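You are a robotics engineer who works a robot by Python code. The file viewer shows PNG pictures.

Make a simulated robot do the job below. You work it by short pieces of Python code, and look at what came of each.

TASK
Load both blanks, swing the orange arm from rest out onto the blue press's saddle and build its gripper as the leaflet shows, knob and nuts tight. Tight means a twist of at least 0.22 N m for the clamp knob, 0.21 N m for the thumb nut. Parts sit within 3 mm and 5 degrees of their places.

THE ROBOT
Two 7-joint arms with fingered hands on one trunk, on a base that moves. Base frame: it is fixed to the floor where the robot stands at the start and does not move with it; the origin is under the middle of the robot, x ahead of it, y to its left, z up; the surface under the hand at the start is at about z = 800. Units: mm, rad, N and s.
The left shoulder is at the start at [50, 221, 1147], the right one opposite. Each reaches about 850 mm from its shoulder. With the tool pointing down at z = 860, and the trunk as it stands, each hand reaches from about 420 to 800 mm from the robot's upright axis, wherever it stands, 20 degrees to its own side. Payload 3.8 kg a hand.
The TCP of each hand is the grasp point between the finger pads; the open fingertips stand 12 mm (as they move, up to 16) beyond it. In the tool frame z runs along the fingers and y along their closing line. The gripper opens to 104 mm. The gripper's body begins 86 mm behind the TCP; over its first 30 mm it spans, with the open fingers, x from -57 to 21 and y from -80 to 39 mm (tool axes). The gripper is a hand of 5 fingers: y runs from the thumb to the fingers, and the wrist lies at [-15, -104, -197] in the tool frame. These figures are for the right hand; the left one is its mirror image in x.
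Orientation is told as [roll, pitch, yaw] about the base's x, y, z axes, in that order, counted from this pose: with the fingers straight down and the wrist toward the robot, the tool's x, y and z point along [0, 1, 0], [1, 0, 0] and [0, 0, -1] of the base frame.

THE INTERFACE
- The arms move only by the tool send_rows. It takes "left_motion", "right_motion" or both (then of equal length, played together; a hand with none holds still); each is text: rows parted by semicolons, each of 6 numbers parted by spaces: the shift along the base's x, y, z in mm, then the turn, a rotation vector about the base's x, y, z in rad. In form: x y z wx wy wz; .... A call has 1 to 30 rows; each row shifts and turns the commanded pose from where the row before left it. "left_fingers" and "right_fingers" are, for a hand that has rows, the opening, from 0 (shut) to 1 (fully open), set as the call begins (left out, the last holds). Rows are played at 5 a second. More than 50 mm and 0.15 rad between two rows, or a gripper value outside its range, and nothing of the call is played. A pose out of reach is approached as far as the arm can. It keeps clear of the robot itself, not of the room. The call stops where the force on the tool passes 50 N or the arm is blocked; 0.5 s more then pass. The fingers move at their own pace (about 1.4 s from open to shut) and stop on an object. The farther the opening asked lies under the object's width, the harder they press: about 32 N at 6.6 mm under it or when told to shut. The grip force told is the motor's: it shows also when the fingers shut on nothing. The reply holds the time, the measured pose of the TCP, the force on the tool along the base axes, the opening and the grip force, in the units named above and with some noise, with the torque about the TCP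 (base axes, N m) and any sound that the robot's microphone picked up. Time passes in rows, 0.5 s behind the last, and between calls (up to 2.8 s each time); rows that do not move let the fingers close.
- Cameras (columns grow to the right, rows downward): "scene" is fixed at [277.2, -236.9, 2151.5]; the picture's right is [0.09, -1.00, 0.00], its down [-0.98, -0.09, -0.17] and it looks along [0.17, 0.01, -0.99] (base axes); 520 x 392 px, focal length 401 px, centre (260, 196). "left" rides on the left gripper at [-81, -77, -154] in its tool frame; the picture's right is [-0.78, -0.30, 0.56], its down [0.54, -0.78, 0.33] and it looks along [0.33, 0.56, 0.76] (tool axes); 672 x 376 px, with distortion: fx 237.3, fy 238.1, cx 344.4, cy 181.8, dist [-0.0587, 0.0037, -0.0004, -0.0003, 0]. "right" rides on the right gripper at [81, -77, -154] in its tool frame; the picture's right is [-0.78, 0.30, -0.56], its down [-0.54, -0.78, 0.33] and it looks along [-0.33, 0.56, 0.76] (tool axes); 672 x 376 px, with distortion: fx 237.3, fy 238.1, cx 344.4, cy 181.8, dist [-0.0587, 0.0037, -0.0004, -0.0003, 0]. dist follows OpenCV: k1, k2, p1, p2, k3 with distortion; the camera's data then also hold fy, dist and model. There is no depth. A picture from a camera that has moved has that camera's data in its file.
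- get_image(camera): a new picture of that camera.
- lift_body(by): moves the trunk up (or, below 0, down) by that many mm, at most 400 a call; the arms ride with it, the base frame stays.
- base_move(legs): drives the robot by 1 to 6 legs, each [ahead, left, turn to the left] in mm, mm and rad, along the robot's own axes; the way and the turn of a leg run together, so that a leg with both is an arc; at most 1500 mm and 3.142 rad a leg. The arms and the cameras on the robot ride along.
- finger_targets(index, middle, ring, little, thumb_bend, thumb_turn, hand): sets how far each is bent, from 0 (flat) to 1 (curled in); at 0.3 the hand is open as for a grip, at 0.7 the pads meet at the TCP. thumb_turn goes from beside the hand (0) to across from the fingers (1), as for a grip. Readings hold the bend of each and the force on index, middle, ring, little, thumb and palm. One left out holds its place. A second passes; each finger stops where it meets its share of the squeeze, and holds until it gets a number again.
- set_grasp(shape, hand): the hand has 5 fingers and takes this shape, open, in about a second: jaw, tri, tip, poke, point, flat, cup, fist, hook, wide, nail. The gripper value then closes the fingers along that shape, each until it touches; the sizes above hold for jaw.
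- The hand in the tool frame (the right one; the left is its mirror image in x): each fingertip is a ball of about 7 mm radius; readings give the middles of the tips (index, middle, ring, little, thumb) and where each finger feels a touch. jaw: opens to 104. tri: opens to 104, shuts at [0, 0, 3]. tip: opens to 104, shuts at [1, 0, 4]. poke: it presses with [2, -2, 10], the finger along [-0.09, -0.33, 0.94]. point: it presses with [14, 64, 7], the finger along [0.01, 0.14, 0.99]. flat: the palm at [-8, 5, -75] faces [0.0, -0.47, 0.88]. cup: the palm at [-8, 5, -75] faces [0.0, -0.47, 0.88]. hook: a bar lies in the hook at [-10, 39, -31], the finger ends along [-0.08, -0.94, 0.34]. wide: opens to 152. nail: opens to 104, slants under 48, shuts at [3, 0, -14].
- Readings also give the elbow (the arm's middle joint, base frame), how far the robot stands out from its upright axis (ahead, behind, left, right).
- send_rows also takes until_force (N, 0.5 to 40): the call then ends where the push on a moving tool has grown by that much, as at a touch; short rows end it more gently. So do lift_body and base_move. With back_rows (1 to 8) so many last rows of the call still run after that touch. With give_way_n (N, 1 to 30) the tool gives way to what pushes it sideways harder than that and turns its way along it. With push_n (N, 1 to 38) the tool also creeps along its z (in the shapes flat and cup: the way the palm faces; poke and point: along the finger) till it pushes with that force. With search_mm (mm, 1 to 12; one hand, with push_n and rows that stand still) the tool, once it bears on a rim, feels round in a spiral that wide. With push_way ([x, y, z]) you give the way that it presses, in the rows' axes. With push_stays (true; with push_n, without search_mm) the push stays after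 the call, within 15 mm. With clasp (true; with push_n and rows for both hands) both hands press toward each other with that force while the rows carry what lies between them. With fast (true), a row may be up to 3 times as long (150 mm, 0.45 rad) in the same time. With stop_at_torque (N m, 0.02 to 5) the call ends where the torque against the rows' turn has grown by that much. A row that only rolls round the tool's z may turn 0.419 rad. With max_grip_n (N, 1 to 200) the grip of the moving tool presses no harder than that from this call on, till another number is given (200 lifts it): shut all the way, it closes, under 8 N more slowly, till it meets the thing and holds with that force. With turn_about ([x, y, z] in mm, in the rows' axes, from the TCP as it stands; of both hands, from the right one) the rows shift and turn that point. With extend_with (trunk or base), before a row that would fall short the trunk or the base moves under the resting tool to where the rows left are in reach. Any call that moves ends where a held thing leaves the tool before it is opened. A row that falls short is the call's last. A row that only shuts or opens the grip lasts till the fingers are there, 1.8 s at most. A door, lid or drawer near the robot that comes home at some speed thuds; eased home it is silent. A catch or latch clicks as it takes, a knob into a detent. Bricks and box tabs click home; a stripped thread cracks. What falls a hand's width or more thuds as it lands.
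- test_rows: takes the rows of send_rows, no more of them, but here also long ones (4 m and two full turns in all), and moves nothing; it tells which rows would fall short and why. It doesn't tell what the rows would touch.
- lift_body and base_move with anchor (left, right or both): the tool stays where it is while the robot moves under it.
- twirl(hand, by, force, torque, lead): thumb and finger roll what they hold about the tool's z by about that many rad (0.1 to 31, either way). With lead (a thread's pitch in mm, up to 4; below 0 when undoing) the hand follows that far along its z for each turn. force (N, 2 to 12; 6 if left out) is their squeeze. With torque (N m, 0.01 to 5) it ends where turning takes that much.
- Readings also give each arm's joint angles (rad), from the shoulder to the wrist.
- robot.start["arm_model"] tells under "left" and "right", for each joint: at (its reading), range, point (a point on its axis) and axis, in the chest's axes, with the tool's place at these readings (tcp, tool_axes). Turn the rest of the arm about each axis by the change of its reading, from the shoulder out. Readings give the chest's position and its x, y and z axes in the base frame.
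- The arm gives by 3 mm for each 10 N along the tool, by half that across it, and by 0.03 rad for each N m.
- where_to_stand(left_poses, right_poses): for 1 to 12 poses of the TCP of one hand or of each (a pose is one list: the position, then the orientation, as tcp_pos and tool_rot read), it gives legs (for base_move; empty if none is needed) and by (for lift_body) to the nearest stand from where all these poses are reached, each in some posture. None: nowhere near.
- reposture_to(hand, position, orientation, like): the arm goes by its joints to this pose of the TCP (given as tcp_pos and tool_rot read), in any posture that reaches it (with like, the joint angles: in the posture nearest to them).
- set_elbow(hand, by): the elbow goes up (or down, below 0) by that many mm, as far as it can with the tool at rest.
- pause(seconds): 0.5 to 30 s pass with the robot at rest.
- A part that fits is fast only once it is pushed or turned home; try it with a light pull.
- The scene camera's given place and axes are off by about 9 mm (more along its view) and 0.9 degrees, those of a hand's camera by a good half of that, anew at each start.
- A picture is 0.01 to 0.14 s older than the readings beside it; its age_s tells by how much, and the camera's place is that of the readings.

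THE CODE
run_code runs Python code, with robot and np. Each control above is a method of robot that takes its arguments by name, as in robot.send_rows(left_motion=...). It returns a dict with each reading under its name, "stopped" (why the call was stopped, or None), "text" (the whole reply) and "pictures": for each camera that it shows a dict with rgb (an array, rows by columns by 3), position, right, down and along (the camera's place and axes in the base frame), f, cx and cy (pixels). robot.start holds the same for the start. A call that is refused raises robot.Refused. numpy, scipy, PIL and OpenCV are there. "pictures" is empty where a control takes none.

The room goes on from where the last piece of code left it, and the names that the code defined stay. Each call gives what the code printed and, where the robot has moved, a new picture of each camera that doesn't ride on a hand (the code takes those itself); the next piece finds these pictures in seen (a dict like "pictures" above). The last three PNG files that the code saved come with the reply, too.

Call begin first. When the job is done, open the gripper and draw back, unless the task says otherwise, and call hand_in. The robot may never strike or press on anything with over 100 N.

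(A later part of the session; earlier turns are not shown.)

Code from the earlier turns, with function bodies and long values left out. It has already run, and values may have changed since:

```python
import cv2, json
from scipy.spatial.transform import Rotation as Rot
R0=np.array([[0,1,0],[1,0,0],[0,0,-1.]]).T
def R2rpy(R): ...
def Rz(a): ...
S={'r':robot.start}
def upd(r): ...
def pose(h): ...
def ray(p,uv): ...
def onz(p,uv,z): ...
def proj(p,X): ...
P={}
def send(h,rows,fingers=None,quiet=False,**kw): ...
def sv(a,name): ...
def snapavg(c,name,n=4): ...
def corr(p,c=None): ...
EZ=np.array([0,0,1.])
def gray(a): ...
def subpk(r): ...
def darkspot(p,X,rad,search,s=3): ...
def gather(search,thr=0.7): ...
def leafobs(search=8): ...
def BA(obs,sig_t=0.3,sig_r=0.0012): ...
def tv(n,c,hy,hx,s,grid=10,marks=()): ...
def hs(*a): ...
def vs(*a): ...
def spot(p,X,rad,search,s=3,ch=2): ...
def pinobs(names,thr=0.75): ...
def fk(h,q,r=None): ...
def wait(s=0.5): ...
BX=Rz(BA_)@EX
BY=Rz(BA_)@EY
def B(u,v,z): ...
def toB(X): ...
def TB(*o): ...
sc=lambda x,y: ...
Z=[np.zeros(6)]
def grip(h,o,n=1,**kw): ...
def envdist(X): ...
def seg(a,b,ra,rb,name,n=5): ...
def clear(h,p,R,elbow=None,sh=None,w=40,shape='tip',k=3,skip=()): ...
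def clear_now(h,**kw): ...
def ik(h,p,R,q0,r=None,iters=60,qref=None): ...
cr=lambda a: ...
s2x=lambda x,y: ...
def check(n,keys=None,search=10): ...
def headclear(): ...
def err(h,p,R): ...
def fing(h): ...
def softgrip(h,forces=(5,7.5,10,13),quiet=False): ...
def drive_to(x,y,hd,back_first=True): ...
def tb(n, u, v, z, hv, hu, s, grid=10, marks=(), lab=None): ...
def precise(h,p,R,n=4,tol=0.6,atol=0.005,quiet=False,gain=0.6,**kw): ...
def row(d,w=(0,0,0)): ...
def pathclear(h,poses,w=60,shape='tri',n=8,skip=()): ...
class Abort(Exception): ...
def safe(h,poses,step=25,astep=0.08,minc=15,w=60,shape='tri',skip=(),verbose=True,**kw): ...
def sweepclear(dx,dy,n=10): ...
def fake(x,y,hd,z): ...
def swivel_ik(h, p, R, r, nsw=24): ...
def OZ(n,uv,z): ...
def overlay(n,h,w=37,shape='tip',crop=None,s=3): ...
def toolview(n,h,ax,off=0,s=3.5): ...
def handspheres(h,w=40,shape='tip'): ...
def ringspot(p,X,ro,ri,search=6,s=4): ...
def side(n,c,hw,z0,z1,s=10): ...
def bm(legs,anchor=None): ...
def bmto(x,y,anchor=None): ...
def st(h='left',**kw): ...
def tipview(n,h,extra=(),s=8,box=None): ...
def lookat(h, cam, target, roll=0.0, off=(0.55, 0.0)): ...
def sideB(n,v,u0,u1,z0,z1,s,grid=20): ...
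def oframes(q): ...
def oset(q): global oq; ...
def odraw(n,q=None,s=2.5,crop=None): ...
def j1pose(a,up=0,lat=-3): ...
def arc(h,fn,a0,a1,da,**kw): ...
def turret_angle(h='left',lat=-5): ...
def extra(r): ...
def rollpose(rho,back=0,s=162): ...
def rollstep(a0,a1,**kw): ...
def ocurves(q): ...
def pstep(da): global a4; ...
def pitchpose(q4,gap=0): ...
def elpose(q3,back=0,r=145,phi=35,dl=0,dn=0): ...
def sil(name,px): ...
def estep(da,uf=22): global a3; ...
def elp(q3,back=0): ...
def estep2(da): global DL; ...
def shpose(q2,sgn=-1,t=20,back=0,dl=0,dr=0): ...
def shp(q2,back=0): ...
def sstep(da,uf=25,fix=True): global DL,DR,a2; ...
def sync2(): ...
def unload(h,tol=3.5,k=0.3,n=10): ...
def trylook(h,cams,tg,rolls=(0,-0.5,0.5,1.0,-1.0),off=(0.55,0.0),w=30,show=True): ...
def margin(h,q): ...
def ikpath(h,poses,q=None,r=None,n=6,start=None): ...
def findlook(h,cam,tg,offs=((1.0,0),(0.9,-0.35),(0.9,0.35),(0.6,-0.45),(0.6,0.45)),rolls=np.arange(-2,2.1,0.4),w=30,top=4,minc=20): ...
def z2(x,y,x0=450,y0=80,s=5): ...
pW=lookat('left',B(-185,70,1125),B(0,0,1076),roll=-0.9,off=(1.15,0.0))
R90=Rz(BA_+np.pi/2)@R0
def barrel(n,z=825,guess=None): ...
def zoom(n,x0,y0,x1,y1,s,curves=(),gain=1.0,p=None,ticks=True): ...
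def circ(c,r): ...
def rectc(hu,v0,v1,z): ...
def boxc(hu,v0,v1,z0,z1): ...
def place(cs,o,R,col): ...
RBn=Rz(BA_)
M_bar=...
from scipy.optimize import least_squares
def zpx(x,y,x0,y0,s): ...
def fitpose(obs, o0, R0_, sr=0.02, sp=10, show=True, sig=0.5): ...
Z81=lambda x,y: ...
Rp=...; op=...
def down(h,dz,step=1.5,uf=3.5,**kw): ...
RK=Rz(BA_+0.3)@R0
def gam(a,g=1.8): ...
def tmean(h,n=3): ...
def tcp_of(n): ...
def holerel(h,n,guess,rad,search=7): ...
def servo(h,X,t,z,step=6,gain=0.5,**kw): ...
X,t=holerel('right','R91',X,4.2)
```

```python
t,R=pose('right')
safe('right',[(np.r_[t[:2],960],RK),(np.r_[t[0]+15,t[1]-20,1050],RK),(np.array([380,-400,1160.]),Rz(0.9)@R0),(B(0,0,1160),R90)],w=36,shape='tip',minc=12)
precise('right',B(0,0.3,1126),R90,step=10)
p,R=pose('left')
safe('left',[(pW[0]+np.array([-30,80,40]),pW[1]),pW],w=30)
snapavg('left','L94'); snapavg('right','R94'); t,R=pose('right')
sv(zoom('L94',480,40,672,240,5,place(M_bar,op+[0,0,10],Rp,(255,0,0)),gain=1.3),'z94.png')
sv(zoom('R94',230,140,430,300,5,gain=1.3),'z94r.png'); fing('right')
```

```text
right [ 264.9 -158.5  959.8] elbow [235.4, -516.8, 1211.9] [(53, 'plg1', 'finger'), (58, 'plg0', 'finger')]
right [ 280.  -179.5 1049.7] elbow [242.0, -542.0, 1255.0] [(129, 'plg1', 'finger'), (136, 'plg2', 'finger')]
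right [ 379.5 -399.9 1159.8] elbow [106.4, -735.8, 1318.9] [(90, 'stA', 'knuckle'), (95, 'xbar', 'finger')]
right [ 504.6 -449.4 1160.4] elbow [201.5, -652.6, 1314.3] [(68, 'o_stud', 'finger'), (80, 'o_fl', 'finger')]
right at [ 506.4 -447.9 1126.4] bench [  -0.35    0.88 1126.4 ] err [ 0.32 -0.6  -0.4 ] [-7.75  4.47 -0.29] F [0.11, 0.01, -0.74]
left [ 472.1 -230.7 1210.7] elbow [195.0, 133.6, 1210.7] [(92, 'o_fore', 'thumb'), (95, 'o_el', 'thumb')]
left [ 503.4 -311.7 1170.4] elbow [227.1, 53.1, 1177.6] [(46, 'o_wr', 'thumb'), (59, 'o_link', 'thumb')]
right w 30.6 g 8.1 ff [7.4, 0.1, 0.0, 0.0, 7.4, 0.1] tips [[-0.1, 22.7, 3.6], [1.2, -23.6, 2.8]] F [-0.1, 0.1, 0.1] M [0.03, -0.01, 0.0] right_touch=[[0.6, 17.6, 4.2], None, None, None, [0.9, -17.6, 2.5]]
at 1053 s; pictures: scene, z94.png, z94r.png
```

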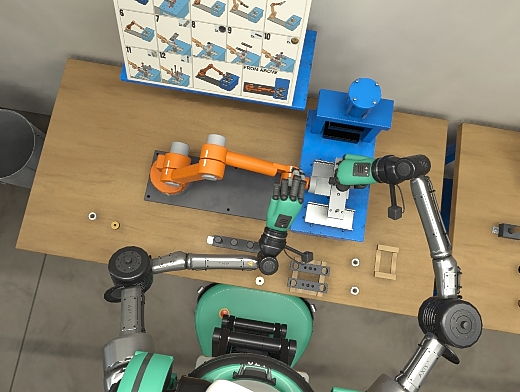

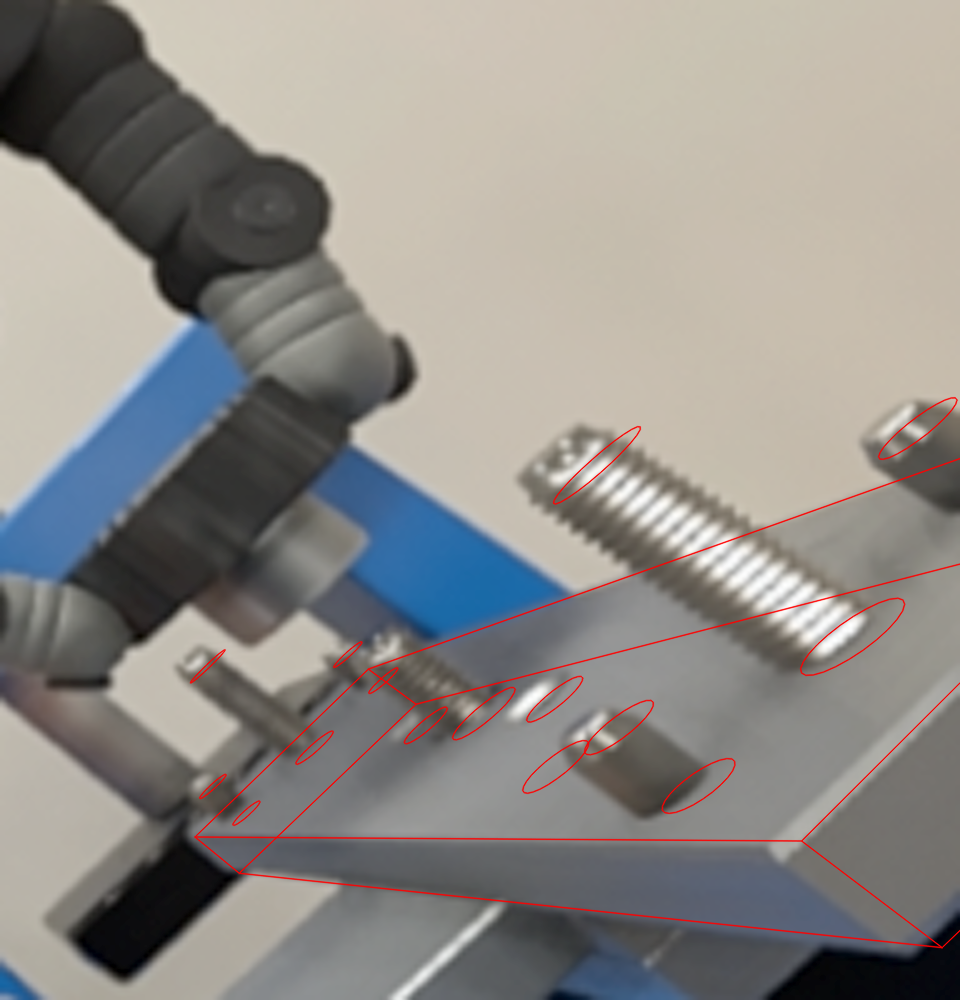

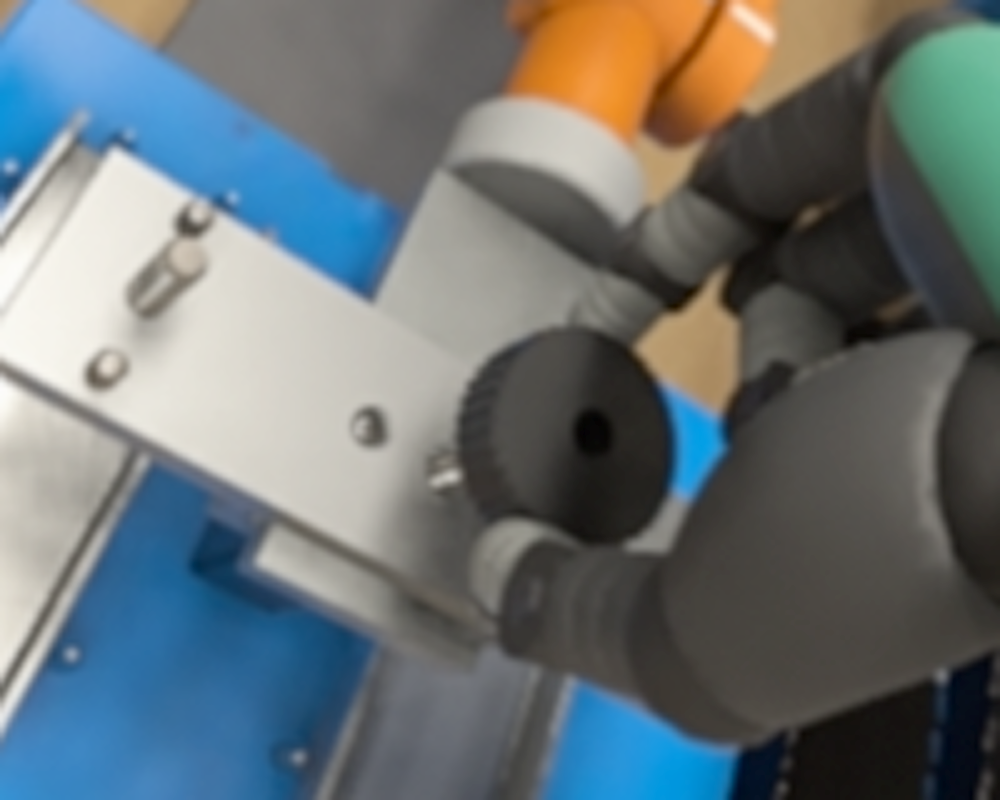

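```python
BARP=dict(sN=(-65.65,0,23.3),sNb=(-65.65,0,0),dNp=(-65.65,16,7.3),dNpb=(-65.65,16,0),dNm=(-65.65,-16,7.3),cNp=(-85,22,0),cNm=(-85,-22,0),sF=(65.65,0,23.3),sC=(0,0,13.5),cFp=(85,22,0),hN=(-18,0,0),dFp=(65.65,16,7.3),dFm=(65.65,-16,7.3),cFm=(85,-22,0))
def relrays(views,show=True):
    # views: (name,zoomspec,{bar point:px},[(px,dz)]) ; returns the held part's reference point in the bar frame
    A=np.zeros((3,3)); b=np.zeros(3); rs=[]
    for n,zs,pts,obs in views:
        o,R=fitpose([(n,BARP[k] if isinstance(k,str) else k,zpx(*px,*zs)) for k,px in pts.items()],B(0,0,1080),RBn,sr=0.006,show=show)
        for px,dz in obs:
            c,d=ray(corr(n),zpx(*px,*zs)); c=R.T@(c-o)-[0,0,dz]; d=R.T@d
            M=np.eye(3)-np.outer(d,d); A+=M; b+=M@c; rs.append((c,d))
    X=np.linalg.solve(A,b); print('in bar frame',X,'miss',[np.round(np.linalg.norm(np.cross(X-c,d)),2) for c,d in rs]); return X
X=relrays([('L94',(480,40,5),dict(sN=(552,462),sNb=(828,640),dNp=(593,733),dNpb=(675,787),dNm=(893,428),cNp=(772,850),sF=(197,662),sC=(380,648),cFp=(187,832)),[((323,579),0),((169,479),24)]),
           ('R94',(230,140,5),dict(hN=(370,428),sN=(188,262),dNm=(105,368),dNp=(197,217),cNp=(118,150)),[((595,433),24)])])
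```

```text
bench [  -0.08    0.23 1080.33] +- [0.77 0.41 0.24] rot(mrad) [-7.04  1.54 -1.56] res [ 1.3 -0.3  0.3  0.3 -0.3 -0.5 -0.   0.9 -0.2  0.3 -0.1 -0.2 -0.3 -0.3 -0.5 -0.5  0.7  0.8]
bench [   1.68    1.7  1076.85] +- [0.52 0.97 2.12] rot(mrad) [-0.05 -1.2  -0.74] res [-0.3  0.1 -0.3  0.   1.5  0.   0.8  0.1 -1.3 -0.3]
in bar frame [ 1.59 -2.11 23.85] miss [np.float64(1.16), np.float64(1.01), np.float64(1.84)]
at 1053 s; pictures: none, as the robot has not moved
```

```python
def fitpose(obs,o0,R0_,sr=0.02,sp=10,show=True,sig=0.5):
    pics={n:corr(n) for n,_,_ in obs}
    def res(x):
        R=Rot.from_rotvec(x[3:]).as_matrix()@R0_
        return np.r_[np.concatenate([(proj(pics[n],o0+x[:3]+R@np.array(l,float))-px)/sig for n,l,px in obs]),x[:3]/np.array(sp),x[3:]/sr]
    s=least_squares(res,np.zeros(6)); x=s.x; C=np.linalg.inv(s.jac.T@s.jac)
    if show: print('bench',toB(o0+x[:3]),'+-',np.sqrt(np.diag(C))[:3],'rot(mrad)',x[3:]*1000,'res',np.round(res(x)[:-6]*sig,1))
    return o0+x[:3],Rot.from_rotvec(x[3:]).as_matrix()@R0_
def relrays(views,show=True,zt=1081):
    A=np.zeros((3,3)); b=np.zeros(3); rs=[]
    for n,zs,pts,obs in views:
        o,R=fitpose([(n,BARP[k] if isinstance(k,str) else k,zpx(*px,*zs)) for k,px in pts.items()],B(0,0,zt),RBn,sr=0.006,sp=(3,3,0.7),show=show)
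        for px,dz in obs:
            c,d=ray(corr(n),zpx(*px,*zs)); c=R.T@(c-o)-[0,0,dz]; d=R.T@d
            M=np.eye(3)-np.outer(d,d); A+=M; b+=M@c; rs.append((c,d))
    X=np.linalg.solve(A,b); print('in bar frame',X,'miss',[float(np.round(np.linalg.norm(np.cross(X-c,d)),2)) for c,d in rs]); return X
X=relrays([('L94',(480,40,5),dict(sN=(552,462),sNb=(828,640),dNp=(593,733),dNpb=(675,787),dNm=(893,428),cNp=(772,850),sF=(197,662),sC=(380,648),cFp=(187,832)),[((323,579),0),((169,479),24)]),
           ('R94',(230,140,5),dict(hN=(370,428),sN=(188,262),dNm=(105,368),dNp=(197,217),cNp=(118,150)),[((595,433),24)])])
t,R=pose('right'); print(toB(t), toB(onz(corr('R94'),zpx(595,433,230,140,5),t[2]+2.7)),toB(onz(corr('R94'),zpx(370,428,230,140,5),1081)))
```

```text
bench [  -0.25    0.28 1080.43] +- [0.56 0.28 0.16] rot(mrad) [-7.94  1.43 -1.99] res [ 1.1 -0.3  0.2  0.2 -0.4 -0.6 -0.1  0.8 -0.3  0.2 -0.2 -0.2 -0.4 -0.3 -0.6 -0.6  0.6  0.7]
bench [   1.17   -0.   1080.39] +- [0.23 0.45 0.64] rot(mrad) [ 0.33 -3.29 -4.14] res [ 0.2  0.7 -0.4 -0.1  1.   0.3  0.8 -0.1 -1.5 -0.8]
in bar frame [ 0.46 -1.87 23.71] miss [1.04, 0.98, 1.6]
[  -0.24    0.69 1126.3 ] [   1.83   -0.63 1129.  ] [ -17.51    0.31 1081.  ]
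at 1053 s; pictures: none, as the robot has not moved
```

```python
send('right',[np.r_[(-BX*0.6+BY*1.2-EZ*7.5)/3,0,0,0]]*3,quiet=True); wait(0.6)
snapavg('left','L95'); snapavg('right','R95'); t,R=pose('right'); print(toB(t))
oL,RL=fitpose([('L94',BARP[k],zpx(*px,480,40,5)) for k,px in dict(sN=(552,462),sNb=(828,640),dNp=(593,733),dNpb=(675,787),dNm=(893,428),cNp=(772,850),sF=(197,662),sC=(380,648),cFp=(187,832)).items()],B(0,0,1081),RBn,sr=0.006,sp=(3,3,0.7),show=False)
M_knob=[circ((0,0,0),8.5),circ((0,0,10),8.5),circ((0,0,10),18),circ((0,0,24),18),np.array([[0,0,-16],[0,0,24.]])]
sv(zoom('L95',480,100,590,200,9,place(M_knob,oL+RL@[0,0,16.2],RL,(0,255,0)),gain=1.3),'z95.png')
sv(zoom('R95',270,170,400,280,7,gain=1.3),'z95r.png')
```

```text
[   0.25    0.82 1118.5 ]
at 1055 s; pictures: scene, z95.png, z95r.png
```

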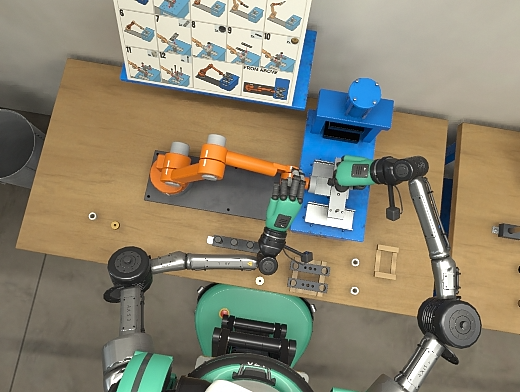

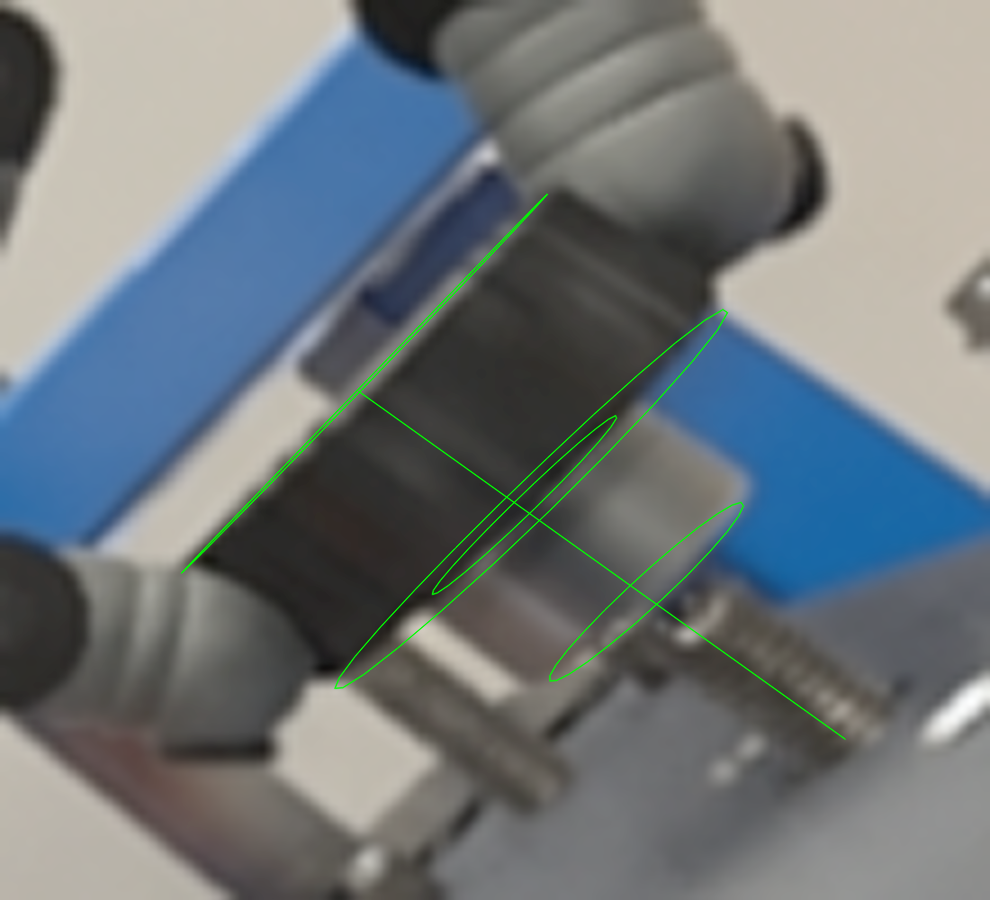

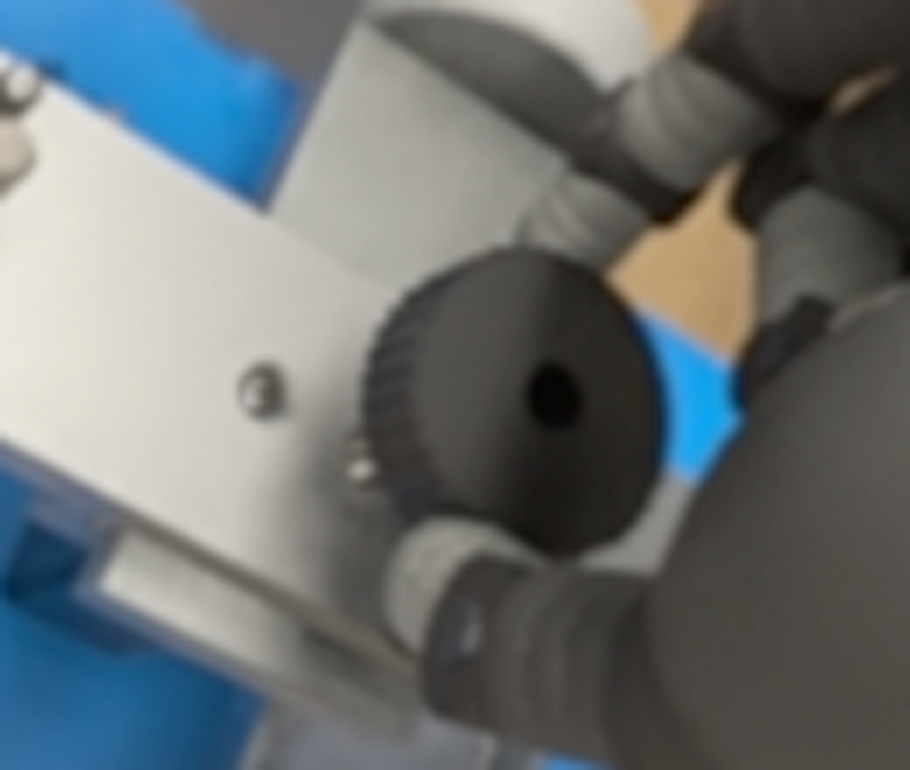

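```python
def knobrel(n,px_k,px_h,zs):
    t,R=pose('right'); a=toB(onz(corr(n),zpx(*px_k,*zs),t[2]+2.7)); b=toB(onz(corr(n),zpx(*px_h,*zs),1081))+[18,0,0]; print('knob-bar',(a-b)[:2])
knobrel('R95',(555,397),(263,390),(270,170,7))
send('right',[np.r_[(-BX*1.0+BY*1.0-EZ*1.0)/2,0,0,0]]*2,quiet=True); wait(0.6); print(toB(pose('right')[0]))
snapavg('left','L96'); snapavg('right','R96')
sv(hs(zoom('L96',480,100,590,200,7,place(M_knob,oL+RL@[0,0,15.2],RL,(0,255,0)),gain=1.3),zoom('R96',290,190,380,270,7,gain=1.3)),'z96.png')
```

```text
knob-bar [1.36 0.77]
[  -2.95    0.82 1117.9 ]
at 1056 s; pictures: scene, z96.png
```

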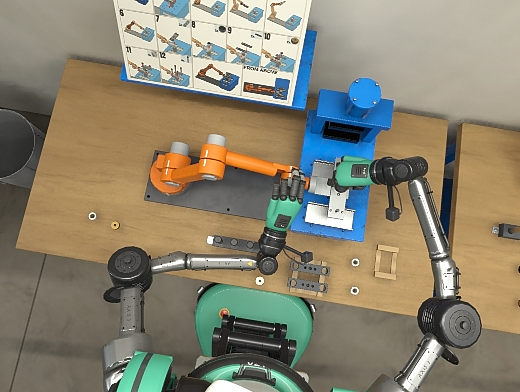

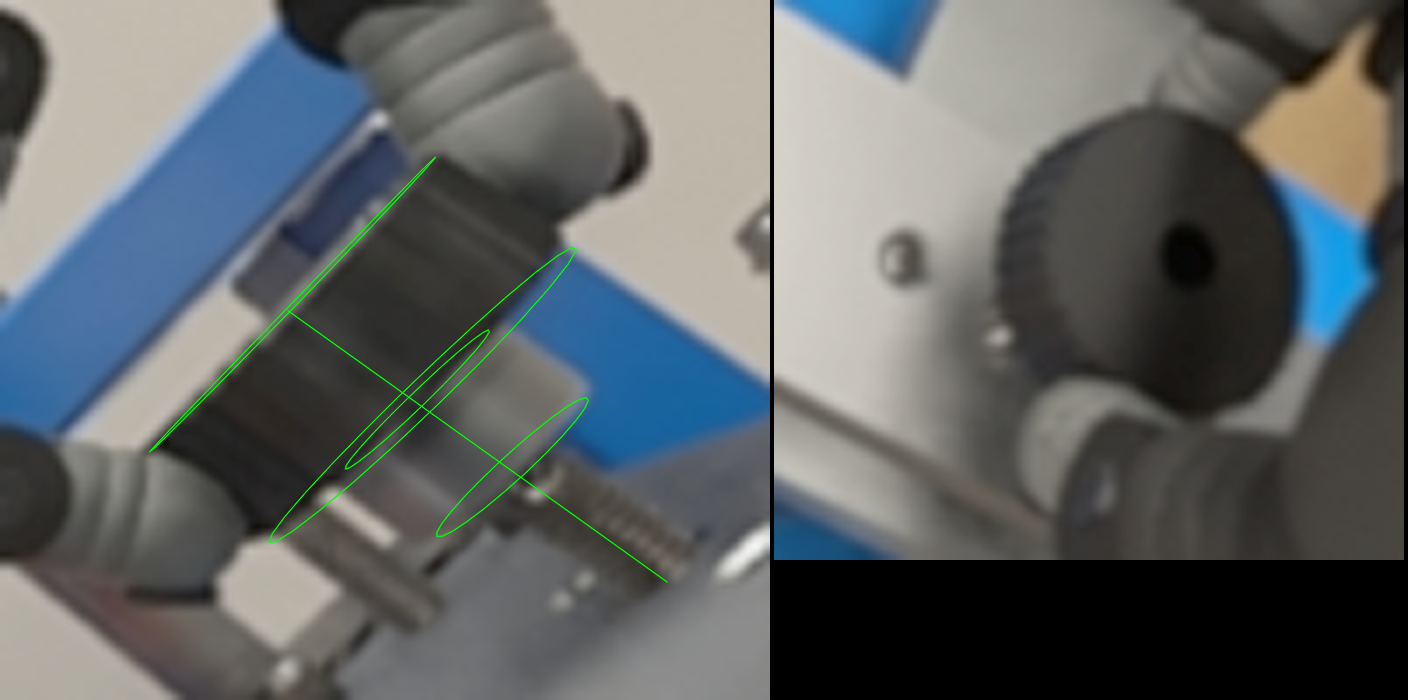

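```python
r=send('right',Z*8,push_n=3); print(extra(r)); r=wait(0.6); print(toB(pose('right')[0])); fing('right')
snapavg('left','L97'); snapavg('right','R97')
sv(hs(zoom('L97',480,100,590,200,7,place(M_knob,oL+RL@[0,0,12],RL,(0,255,0)),gain=1.3),zoom('R97',290,190,380,270,7,gain=1.3)),'z97.png')
```

```text
t=1057.7 right pos [504.8, -447.7, 1111.2] rot [-0.004, -0.008, 1.511] F [1.1, -1.3, 0.1] M [-0.06, 0.0, 0.02] w 32.3 g 8.0 stop: None left_mean force=[0.14, -0.14, -0.05] right_mean force=[0.17, -0.78, 0.15] right_touch=[[0.9, 17.6, 3.3], None, None, None, [-0.2, -18.1, 2.6]] right joints allow a turn about the tool's z of=[3.84, -0.698]
{}
[  -2.07    1.08 1111.2 ]
right w 32.3 g 8.1 ff [6.3, 0.0, 0.0, 0.1, 7.8, 0.1] tips [[-0.1, 22.7, 3.6], [-0.3, -24.0, 2.7]] F [-0.31, -1.63, -0.27] M [-0.03, 0.02, 0.01] right_touch=[[0.6, 18.0, 3.3], None, None, None, [0.4, -19.4, 3.0]]
at 1058 s; pictures: scene, z97.png
```

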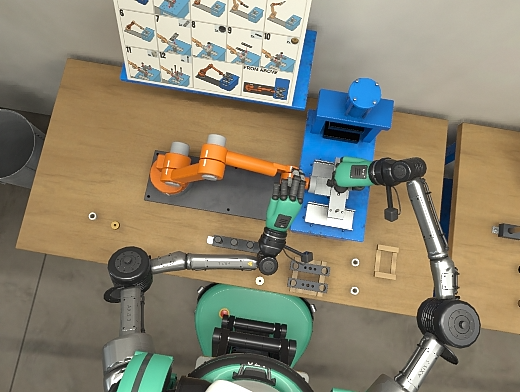

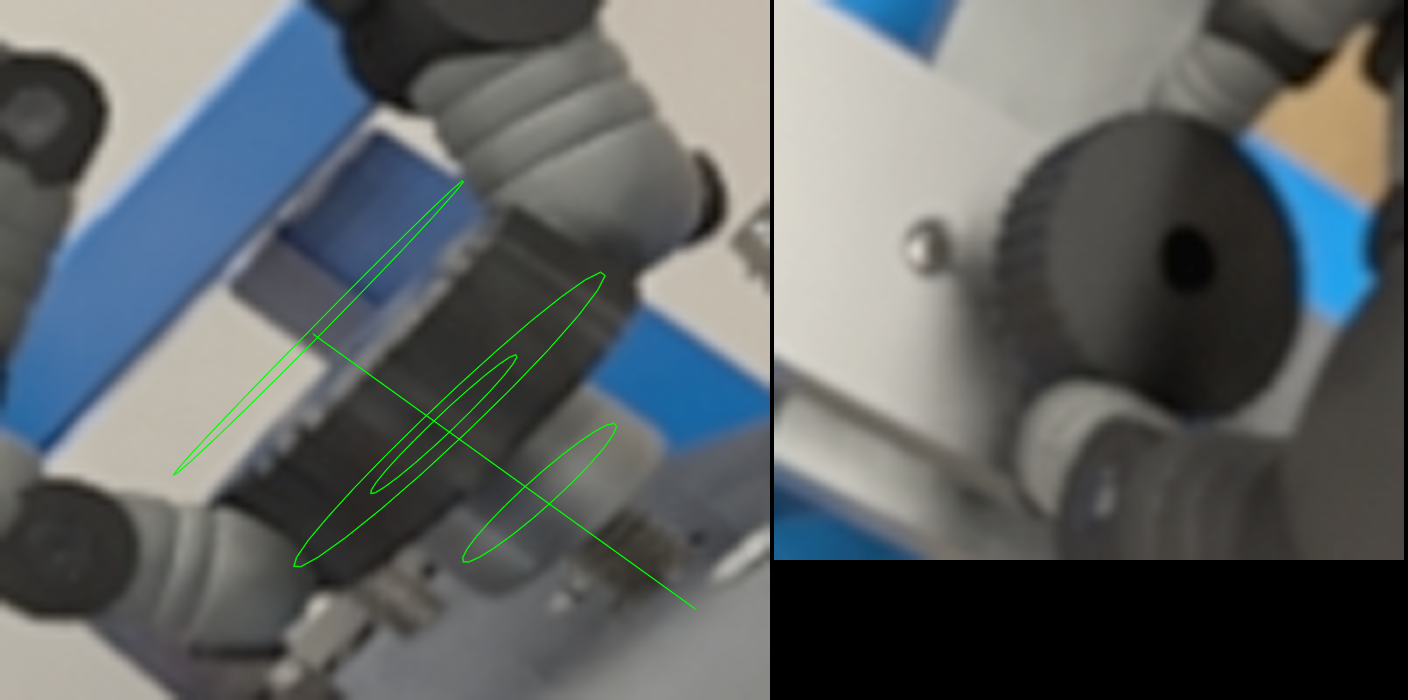

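```python
send('right',[np.r_[-BY*0.7,0,0,0]],quiet=True)
r=send('right',Z*10,push_n=3); print(extra(r)); r=wait(0.6); print(toB(pose('right')[0])); fing('right')
snapavg('left','L98'); snapavg('right','R98')
sv(hs(zoom('L98',490,110,600,210,7,place(M_knob,oL+RL@[0,0,5],RL,(0,255,0)),gain=1.3),zoom('R98',290,190,380,270,7,gain=1.3)),'z98.png')
```

```text
t=1061.0 right pos [504.4, -446.4, 1106.6] rot [-0.004, -0.008, 1.51] F [0.8, -1.5, 2.7] M [-0.04, -0.02, -0.03] w 33.0 g 8.0 stop: None left_mean force=[-0.05, 0.08, -0.26] right_mean force=[0.18, -1.12, 1.91] right_touch=[[0.4, 18.3, 4.5], None, None, None, [0.3, -19.2, 3.6]] right joints allow a turn about the tool's z of=[3.84, -0.698]
{}
[  -2.44    2.26 1106.6 ]
right w 33.0 g 8.1 ff [6.8, 0.1, 0.1, 0.0, 7.8, 0.1] tips [[0.0, 22.4, 3.7], [-0.3, -24.0, 2.7]] F [0.13, -0.87, 2.9] M [0.06, 0.01, 0.01] right_touch=[[-0.5, 18.3, 4.2], None, None, None, [-0.6, -19.2, 3.4]]
at 1062 s; pictures: scene, z98.png
```

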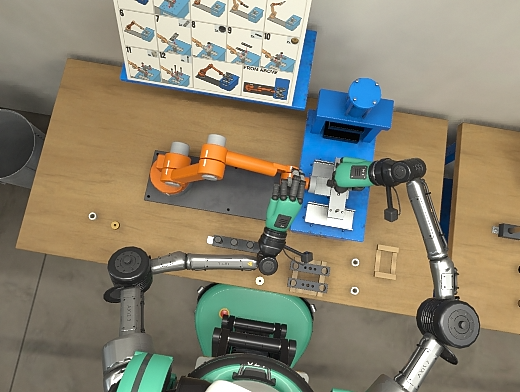

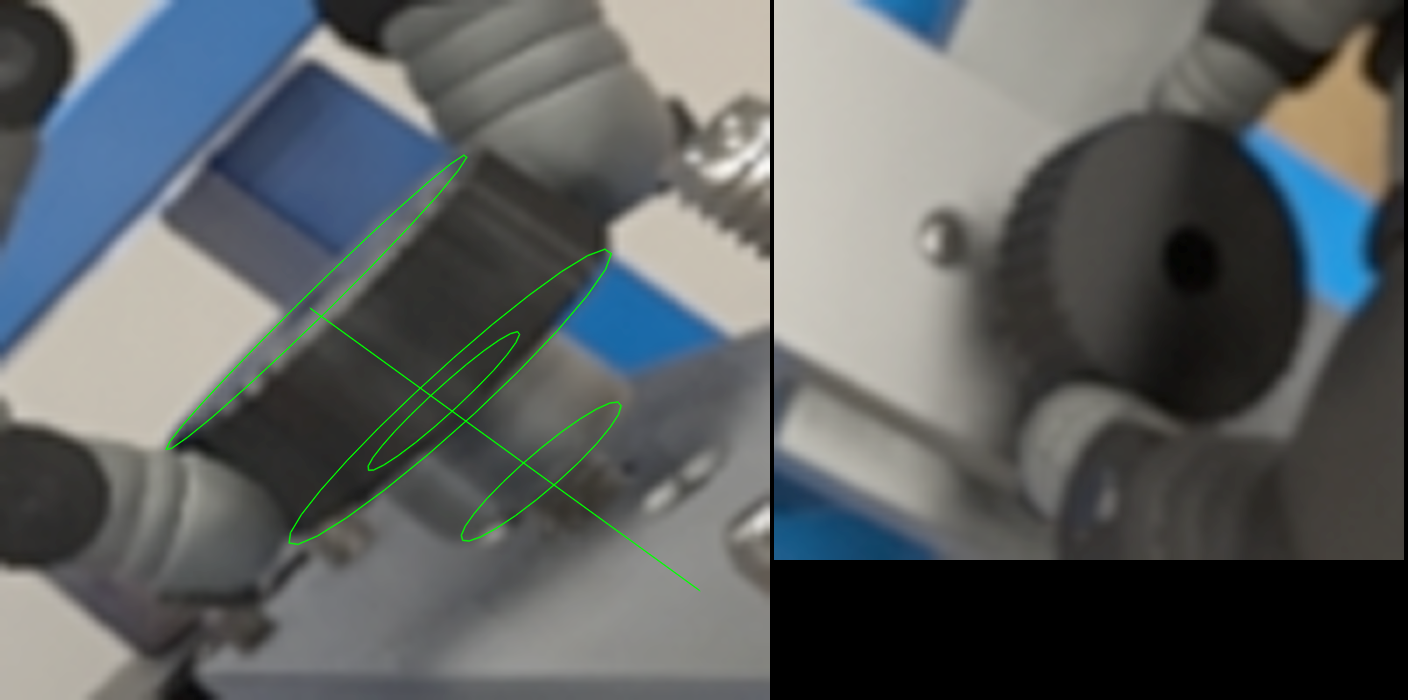

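```python
r=upd(robot.twirl(hand='right',by=6.3,force=6,torque=0.3,lead=1.25)); print(r['text'][:1800])
snapavg('left','L99'); snapavg('right','R99')
sv(hs(zoom('L99',490,110,600,210,7,place(M_knob,oL+RL@[0,0,5],RL,(0,255,0)),gain=1.3),zoom('R99',290,190,380,270,7,gain=1.3)),'z99.png')
```

```text
time: 1082.1
left_tcp_pos: [503.5, -311.5, 1170.0]
left_tool_rot: [0.717, -1.167, -0.758]
left_force: [0.3, -0.4, 0.1]
left_moment: [-0.02, -0.04, 0.04]
left_width: 29.7
left_grasp_force: 0.1
left_shape: tri
left_bend: [0.57, 0.58, 0.95, 0.96, 0.59, 1.0]
left_finger forces: [0.0, 0.0, 0.0, 0.0, 0.0, 0.0]
left_fingertips: [[-8.5, 22.7, 5.5], [9.2, 21.5, 3.7], [25.1, -7.9, -55.7], [35.7, -8.9, -60.8], [0.1, -23.7, 2.9]]
left_joint angles: [1.04, 0.461, -1.566, 1.855, -0.89, -1.339, 1.468]
left_elbow: [227.1, 53.1, 1177.6]
right_tcp_pos: [504.0, -446.8, 1104.6]
right_tool_rot: [-0.002, -0.006, 1.51]
right_force: [1.1, -0.7, -0.2]
right_moment: [0.03, 0.0, -0.01]
right_width: 38.0
right_grasp_force: 0.0
right_shape: tip
right_bend: [0.55, 0.95, 0.97, 0.98, 0.57, 1.0]
right_finger forces: [0.1, 0.0, 0.0, 0.1, 0.1, 0.1]
right_fingertips: [[7.4, 25.6, 4.1], [-8.8, -2.5, -50.8], [-24.6, -6.1, -59.1], [-37.2, -6.7, -64.8], [-7.2, -26.4, 2.7]]
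right_joint angles: [1.422, 0.674, -1.353, 1.136, 2.002, -1.344, -1.175]
right_elbow: [199.4, -650.7, 1288.8]
trunk travel left (down, up): [-393.0, 63.0]
robot x, y, heading: [-40.3, -256.0, -0.054]
stands out: [615.0, 348.0, 380.0, 451.0]
chest position: [-64.0, -257.3, 1321.4]
chest axes: [[0.9985, -0.0525, -0.0125], [0.0525, 0.9986, 0.0001], [0.0124, -0.0008, 0.9999]]
fingers rolled: 6.283
strokes: 10
at 1082 s; pictures: scene, z99.png
```

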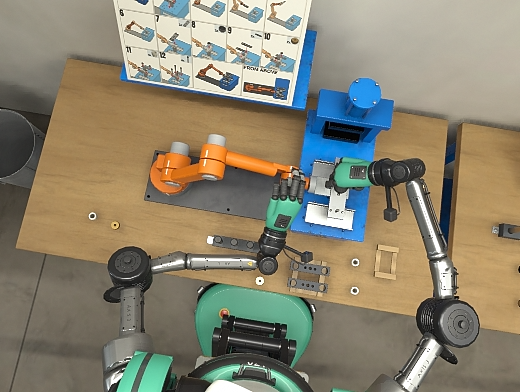

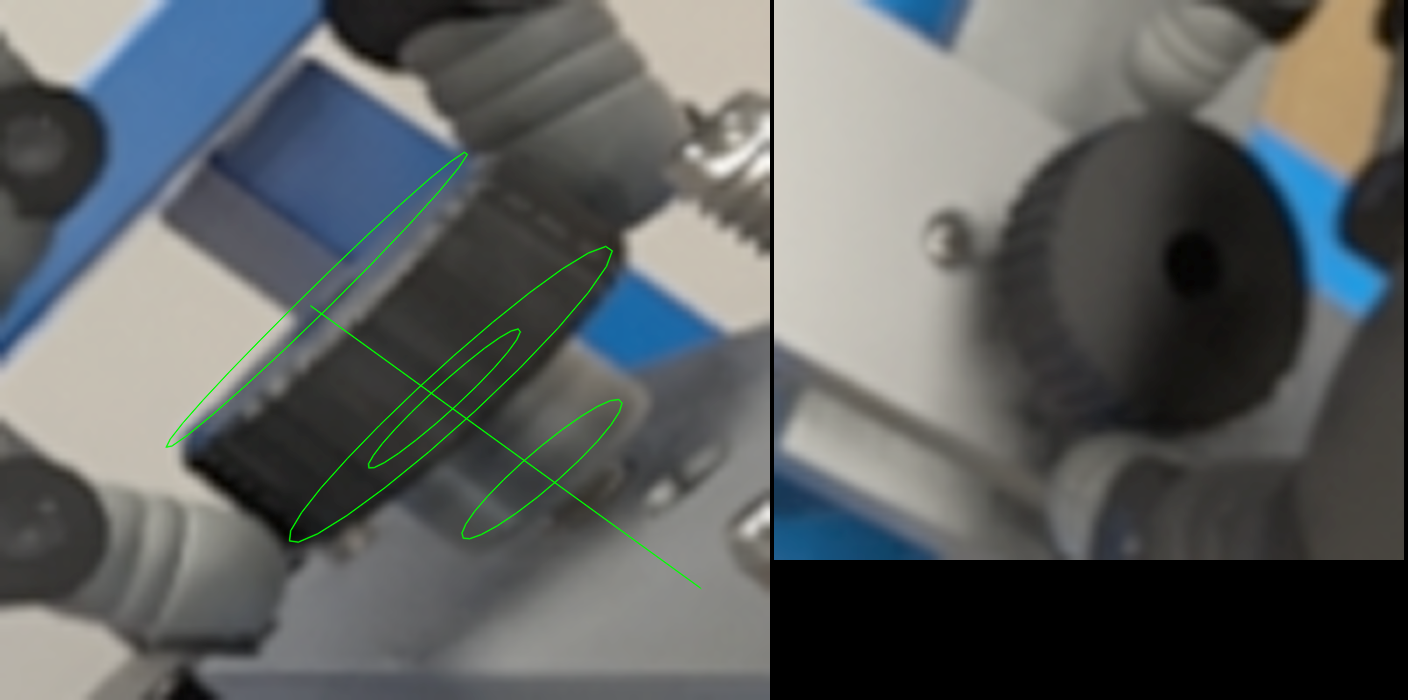

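```python
def twirl(h,by,force=7,torque=0.3,lead=1.25):
    kw=dict(hand=h,by=by,force=force)
    if torque: kw['torque']=torque
    if lead: kw['lead']=lead
    r=upd(robot.twirl(**kw)); print('t',r['time'],toB(pose(h)[0]),R2rpy(pose(h)[1]),'F',r[h+'_force'],'w',r[h+'_width'],'stopped:',r['stopped'],extra(r),{k:v for k,v in r.items() if k.startswith(h) and k not in robot.start and 'joints allow' not in k}); return r
r=twirl('right',18)
snapavg('left','L100'); snapavg('right','R100')
sv(hs(zoom('L100',490,110,600,210,7,place(M_knob,oL+RL@[0,0,0],RL,(0,255,0)),gain=1.3),zoom('R100',290,190,380,270,7,gain=1.3)),'z100.png')
```

```text
t 1146.0 [ -22.08  -16.05 1101.6 ] [ 0.    0.01 -1.66] F [-1.8, 0.5, 0.6] w 0.0 stopped: the grip shut on nothing {'fingers rolled': 16.668, 'strokes': 23} {'right_mean force': [-1.95, 0.71, 0.44]}
at 1146 s; pictures: scene, z100.png
```

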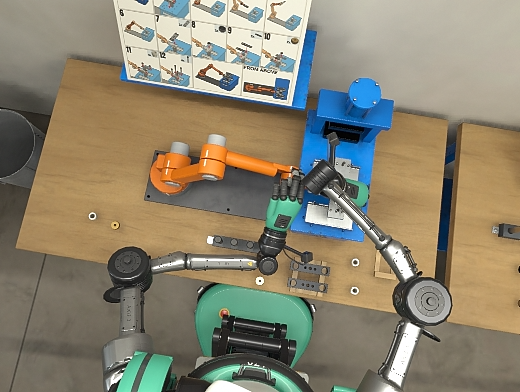

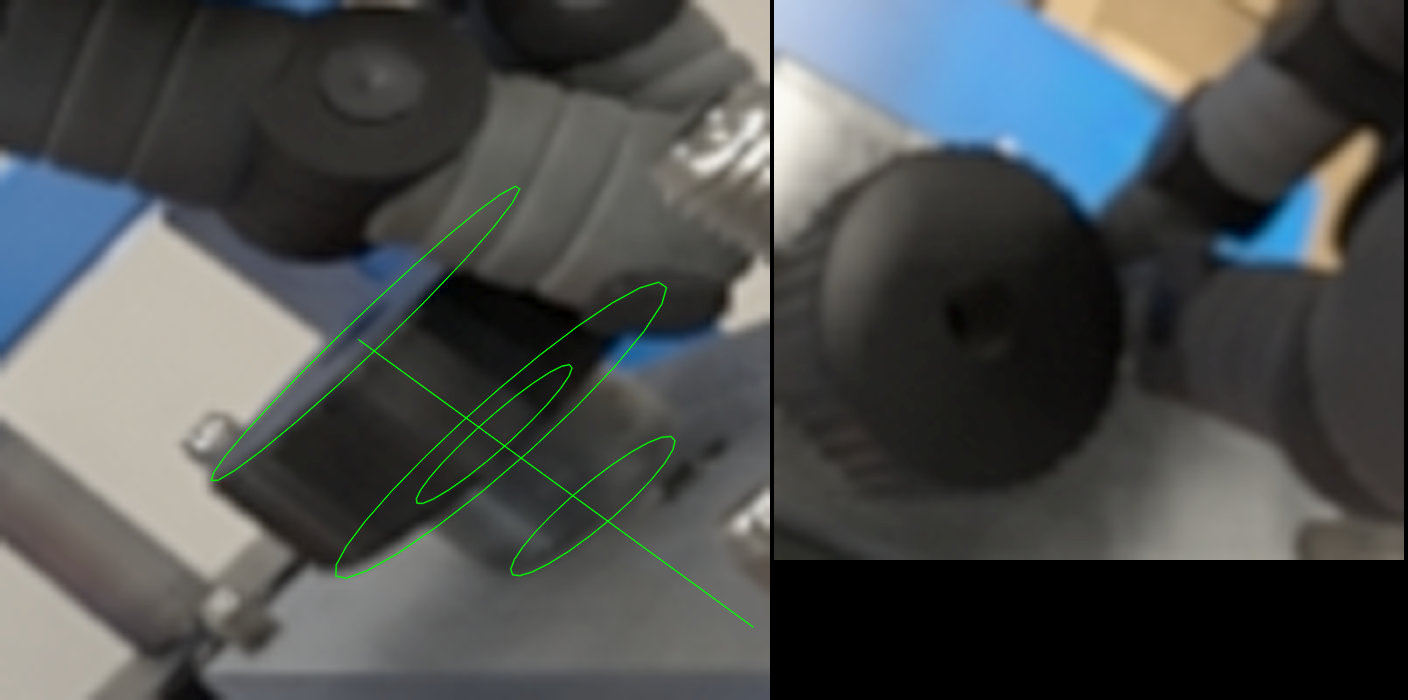

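```python
print(r['text'][600:]); 
sv(cv2.resize(P['L100']['rgb'],None,fx=2,fy=2,interpolation=cv2.INTER_CUBIC),'L100.png'); sv(cv2.resize(P['R100']['rgb'],None,fx=2,fy=2,interpolation=cv2.INTER_CUBIC),'R100.png')
print(clear_now('right',w=0,shape='tip',k=5))
```

```text
ght_tool_rot: [0.004, 0.012, -1.664]
right_force: [-1.8, 0.5, 0.6]
right_mean force: [-1.95, 0.71, 0.44]
right_moment: [-0.01, -0.02, -0.01]
right_width: 0.0
right_grasp_force: 9.2
right_shape: tip
right_bend: [0.7, 0.95, 0.97, 0.98, 0.7, 1.0]
right_finger forces: [0.0, 0.1, 0.0, 0.0, 0.0, 0.0]
right_fingertips: [[2.5, 2.5, 2.9], [-9.0, -3.7, -50.3], [-25.2, -7.5, -58.2], [-36.5, -8.0, -63.8], [-3.2, -5.6, 3.2]]
right_joint angles: [1.552, 0.419, -1.59, 1.314, 1.145, -2.03, 2.421]
right_elbow: [237.6, -586.9, 1312.1]
trunk travel left (down, up): [-392.0, 64.0]
robot x, y, heading: [-40.3, -256.0, -0.054]
stands out: [572.0, 348.0, 380.0, 380.0]
chest position: [-64.4, -257.1, 1321.9]
chest axes: [[0.9986, -0.0525, -0.012], [0.0525, 0.9986, 0.0], [0.012, -0.0006, 0.9999]]
fingers rolled: 16.668
strokes: 23
stopped: the grip shut on nothing
[(16, 'o_stud', 'thumb'), (25, 'xbar', 'finger'), (26, 'o_pl0', 'finger'), (30, 'o_pl1', 'finger'), (30, 'stA', 'knuckle')]
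at 1146 s; pictures: L100.png, R100.png
```

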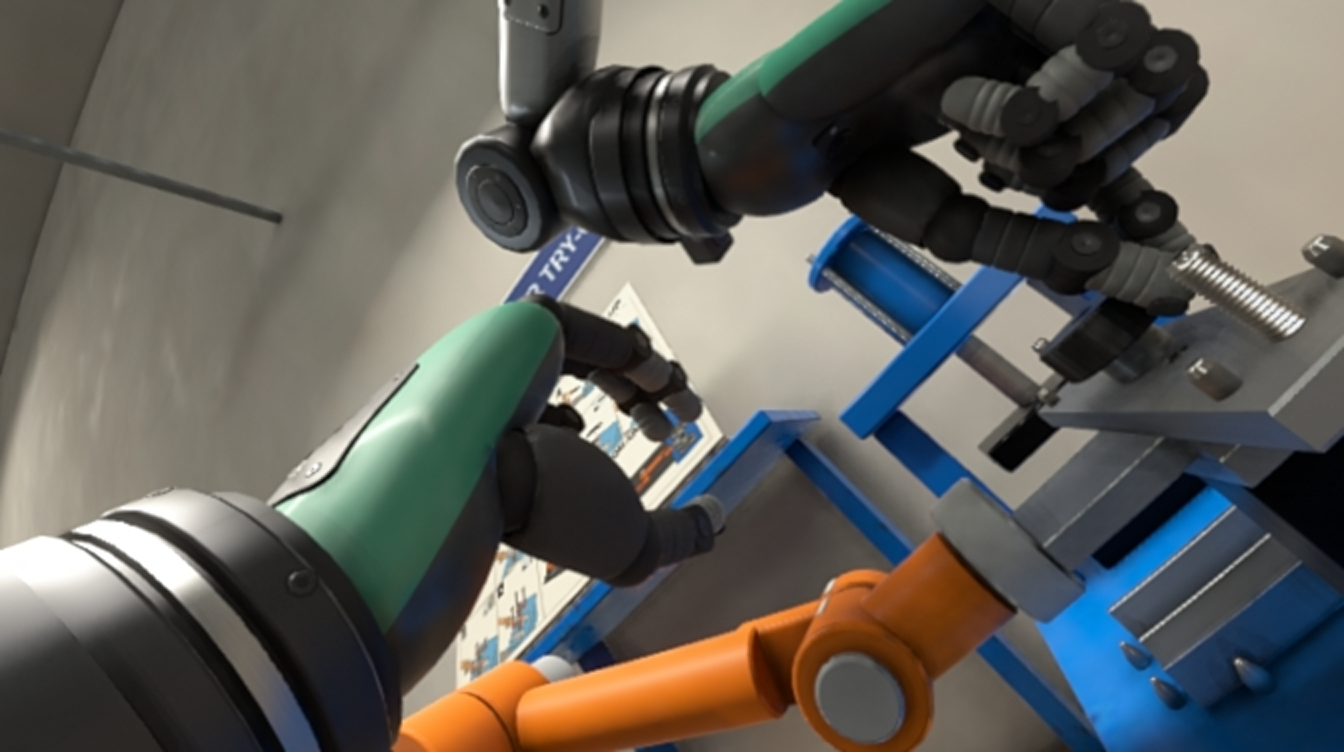

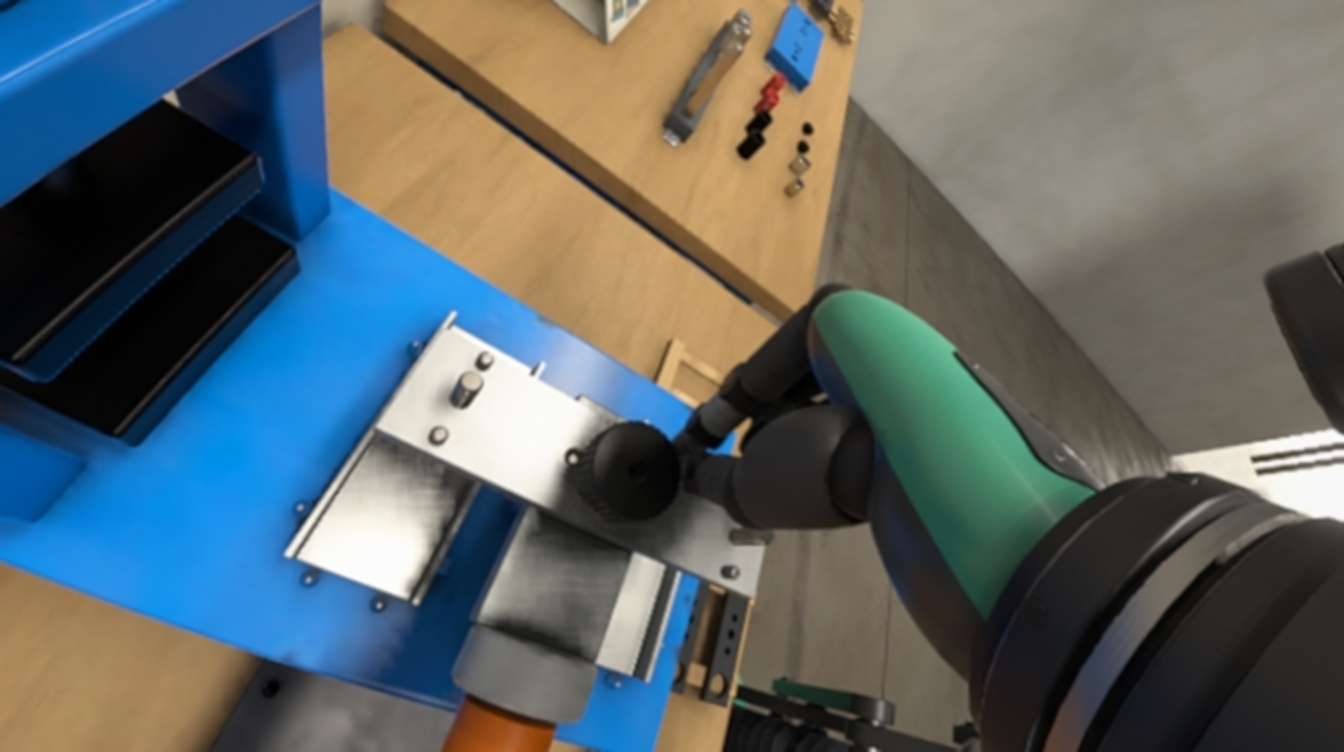

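```python
r=send('right',[np.r_[-0.5,0,4,0,0,0]]*4,until_force=6); print(toB(pose('right')[0]))
r=send('right',[np.r_[0,0,8,0,0,0]]*4,until_force=6); print(toB(pose('right')[0]))
r=send('right',[np.r_[0,0,0,0,0,0.1]]*8); print(toB(pose('right')[0]),S['r']['right_joint angles'])
```

```text
t=1149.5 right pos [481.4, -463.3, 1116.7] rot [0.004, 0.012, -1.664] F [-0.4, 0.4, 0.6] M [0.02, 0.01, 0.01] w 0.0 g 8.3 stop: None right joints allow a turn about the tool's z of=[1.047, -4.363]
[ -24.38  -15.99 1116.7 ]
t=1151.3 right pos [479.2, -463.2, 1148.4] rot [0.004, 0.012, -1.664] F [-0.3, 0.0, 0.5] M [0.03, 0.01, -0.01] w 0.0 g 7.9 stop: None right joints allow a turn about the tool's z of=[1.047, -4.189]
[ -26.59  -16.03 1148.4 ]
t=1153.2 right pos [479.6, -464.9, 1150.6] rot [0.004, 0.007, -0.863] F [-0.6, 0.3, 0.1] M [0.0, 0.0, 0.01] w 0.0 g 8.2 stop: None right joints allow a turn about the tool's z of=[1.745, -3.316]
[ -26.08  -17.7  1150.6 ] [1.911, 0.654, -1.895, 1.733, 1.194, -1.592, 1.873]
at 1153 s; pictures: scene
```

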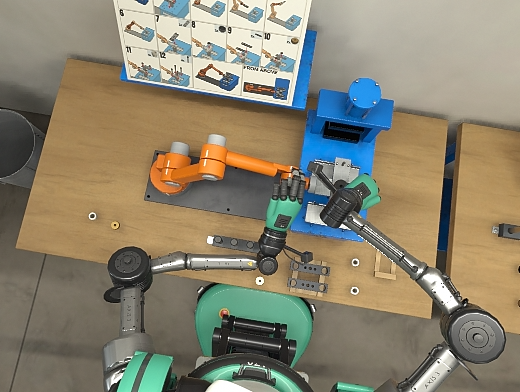

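```python
upd(robot.set_grasp(shape='tri',hand='right')); grip('right',0.48,n=5)
safe('right',[(B(-15,-8,1160),Rz(0.3)@R0),(B(0,0,1150),R90)],w=50)
precise('right',B(0,0,1125),R90,step=10)
X,t=holerel('right','R101',B(0.5,0,1105),4.2)
sv(zoom('R101',270,160,420,300,6,gain=1.5),'z101.png')
```

```text
right [ 492.4 -455.  1158.3] elbow [143.8, -707.4, 1375.2] [(61, 'o_stud', 'finger'), (66, 'stA', 'thumb')]
right [ 508.1 -448.1 1151. ] elbow [204.3, -649.7, 1334.3] [(63, 'o_stud', 'thumb'), (69, 'o_fl', 'finger')]
right at [ 507.4 -449.2 1124.3] bench [   0.72   -0.36 1124.3 ] err [-0.7  0.4  0.7] [-0.24 -3.99  1.7 ] F [0.2, 0.69, -0.05]
R101 score 0.82 hole [ 508.84 -448.27 1105.  ] minus TCP [  1.44   0.93 -19.3 ]
at 1171 s; pictures: scene, z101.png
```

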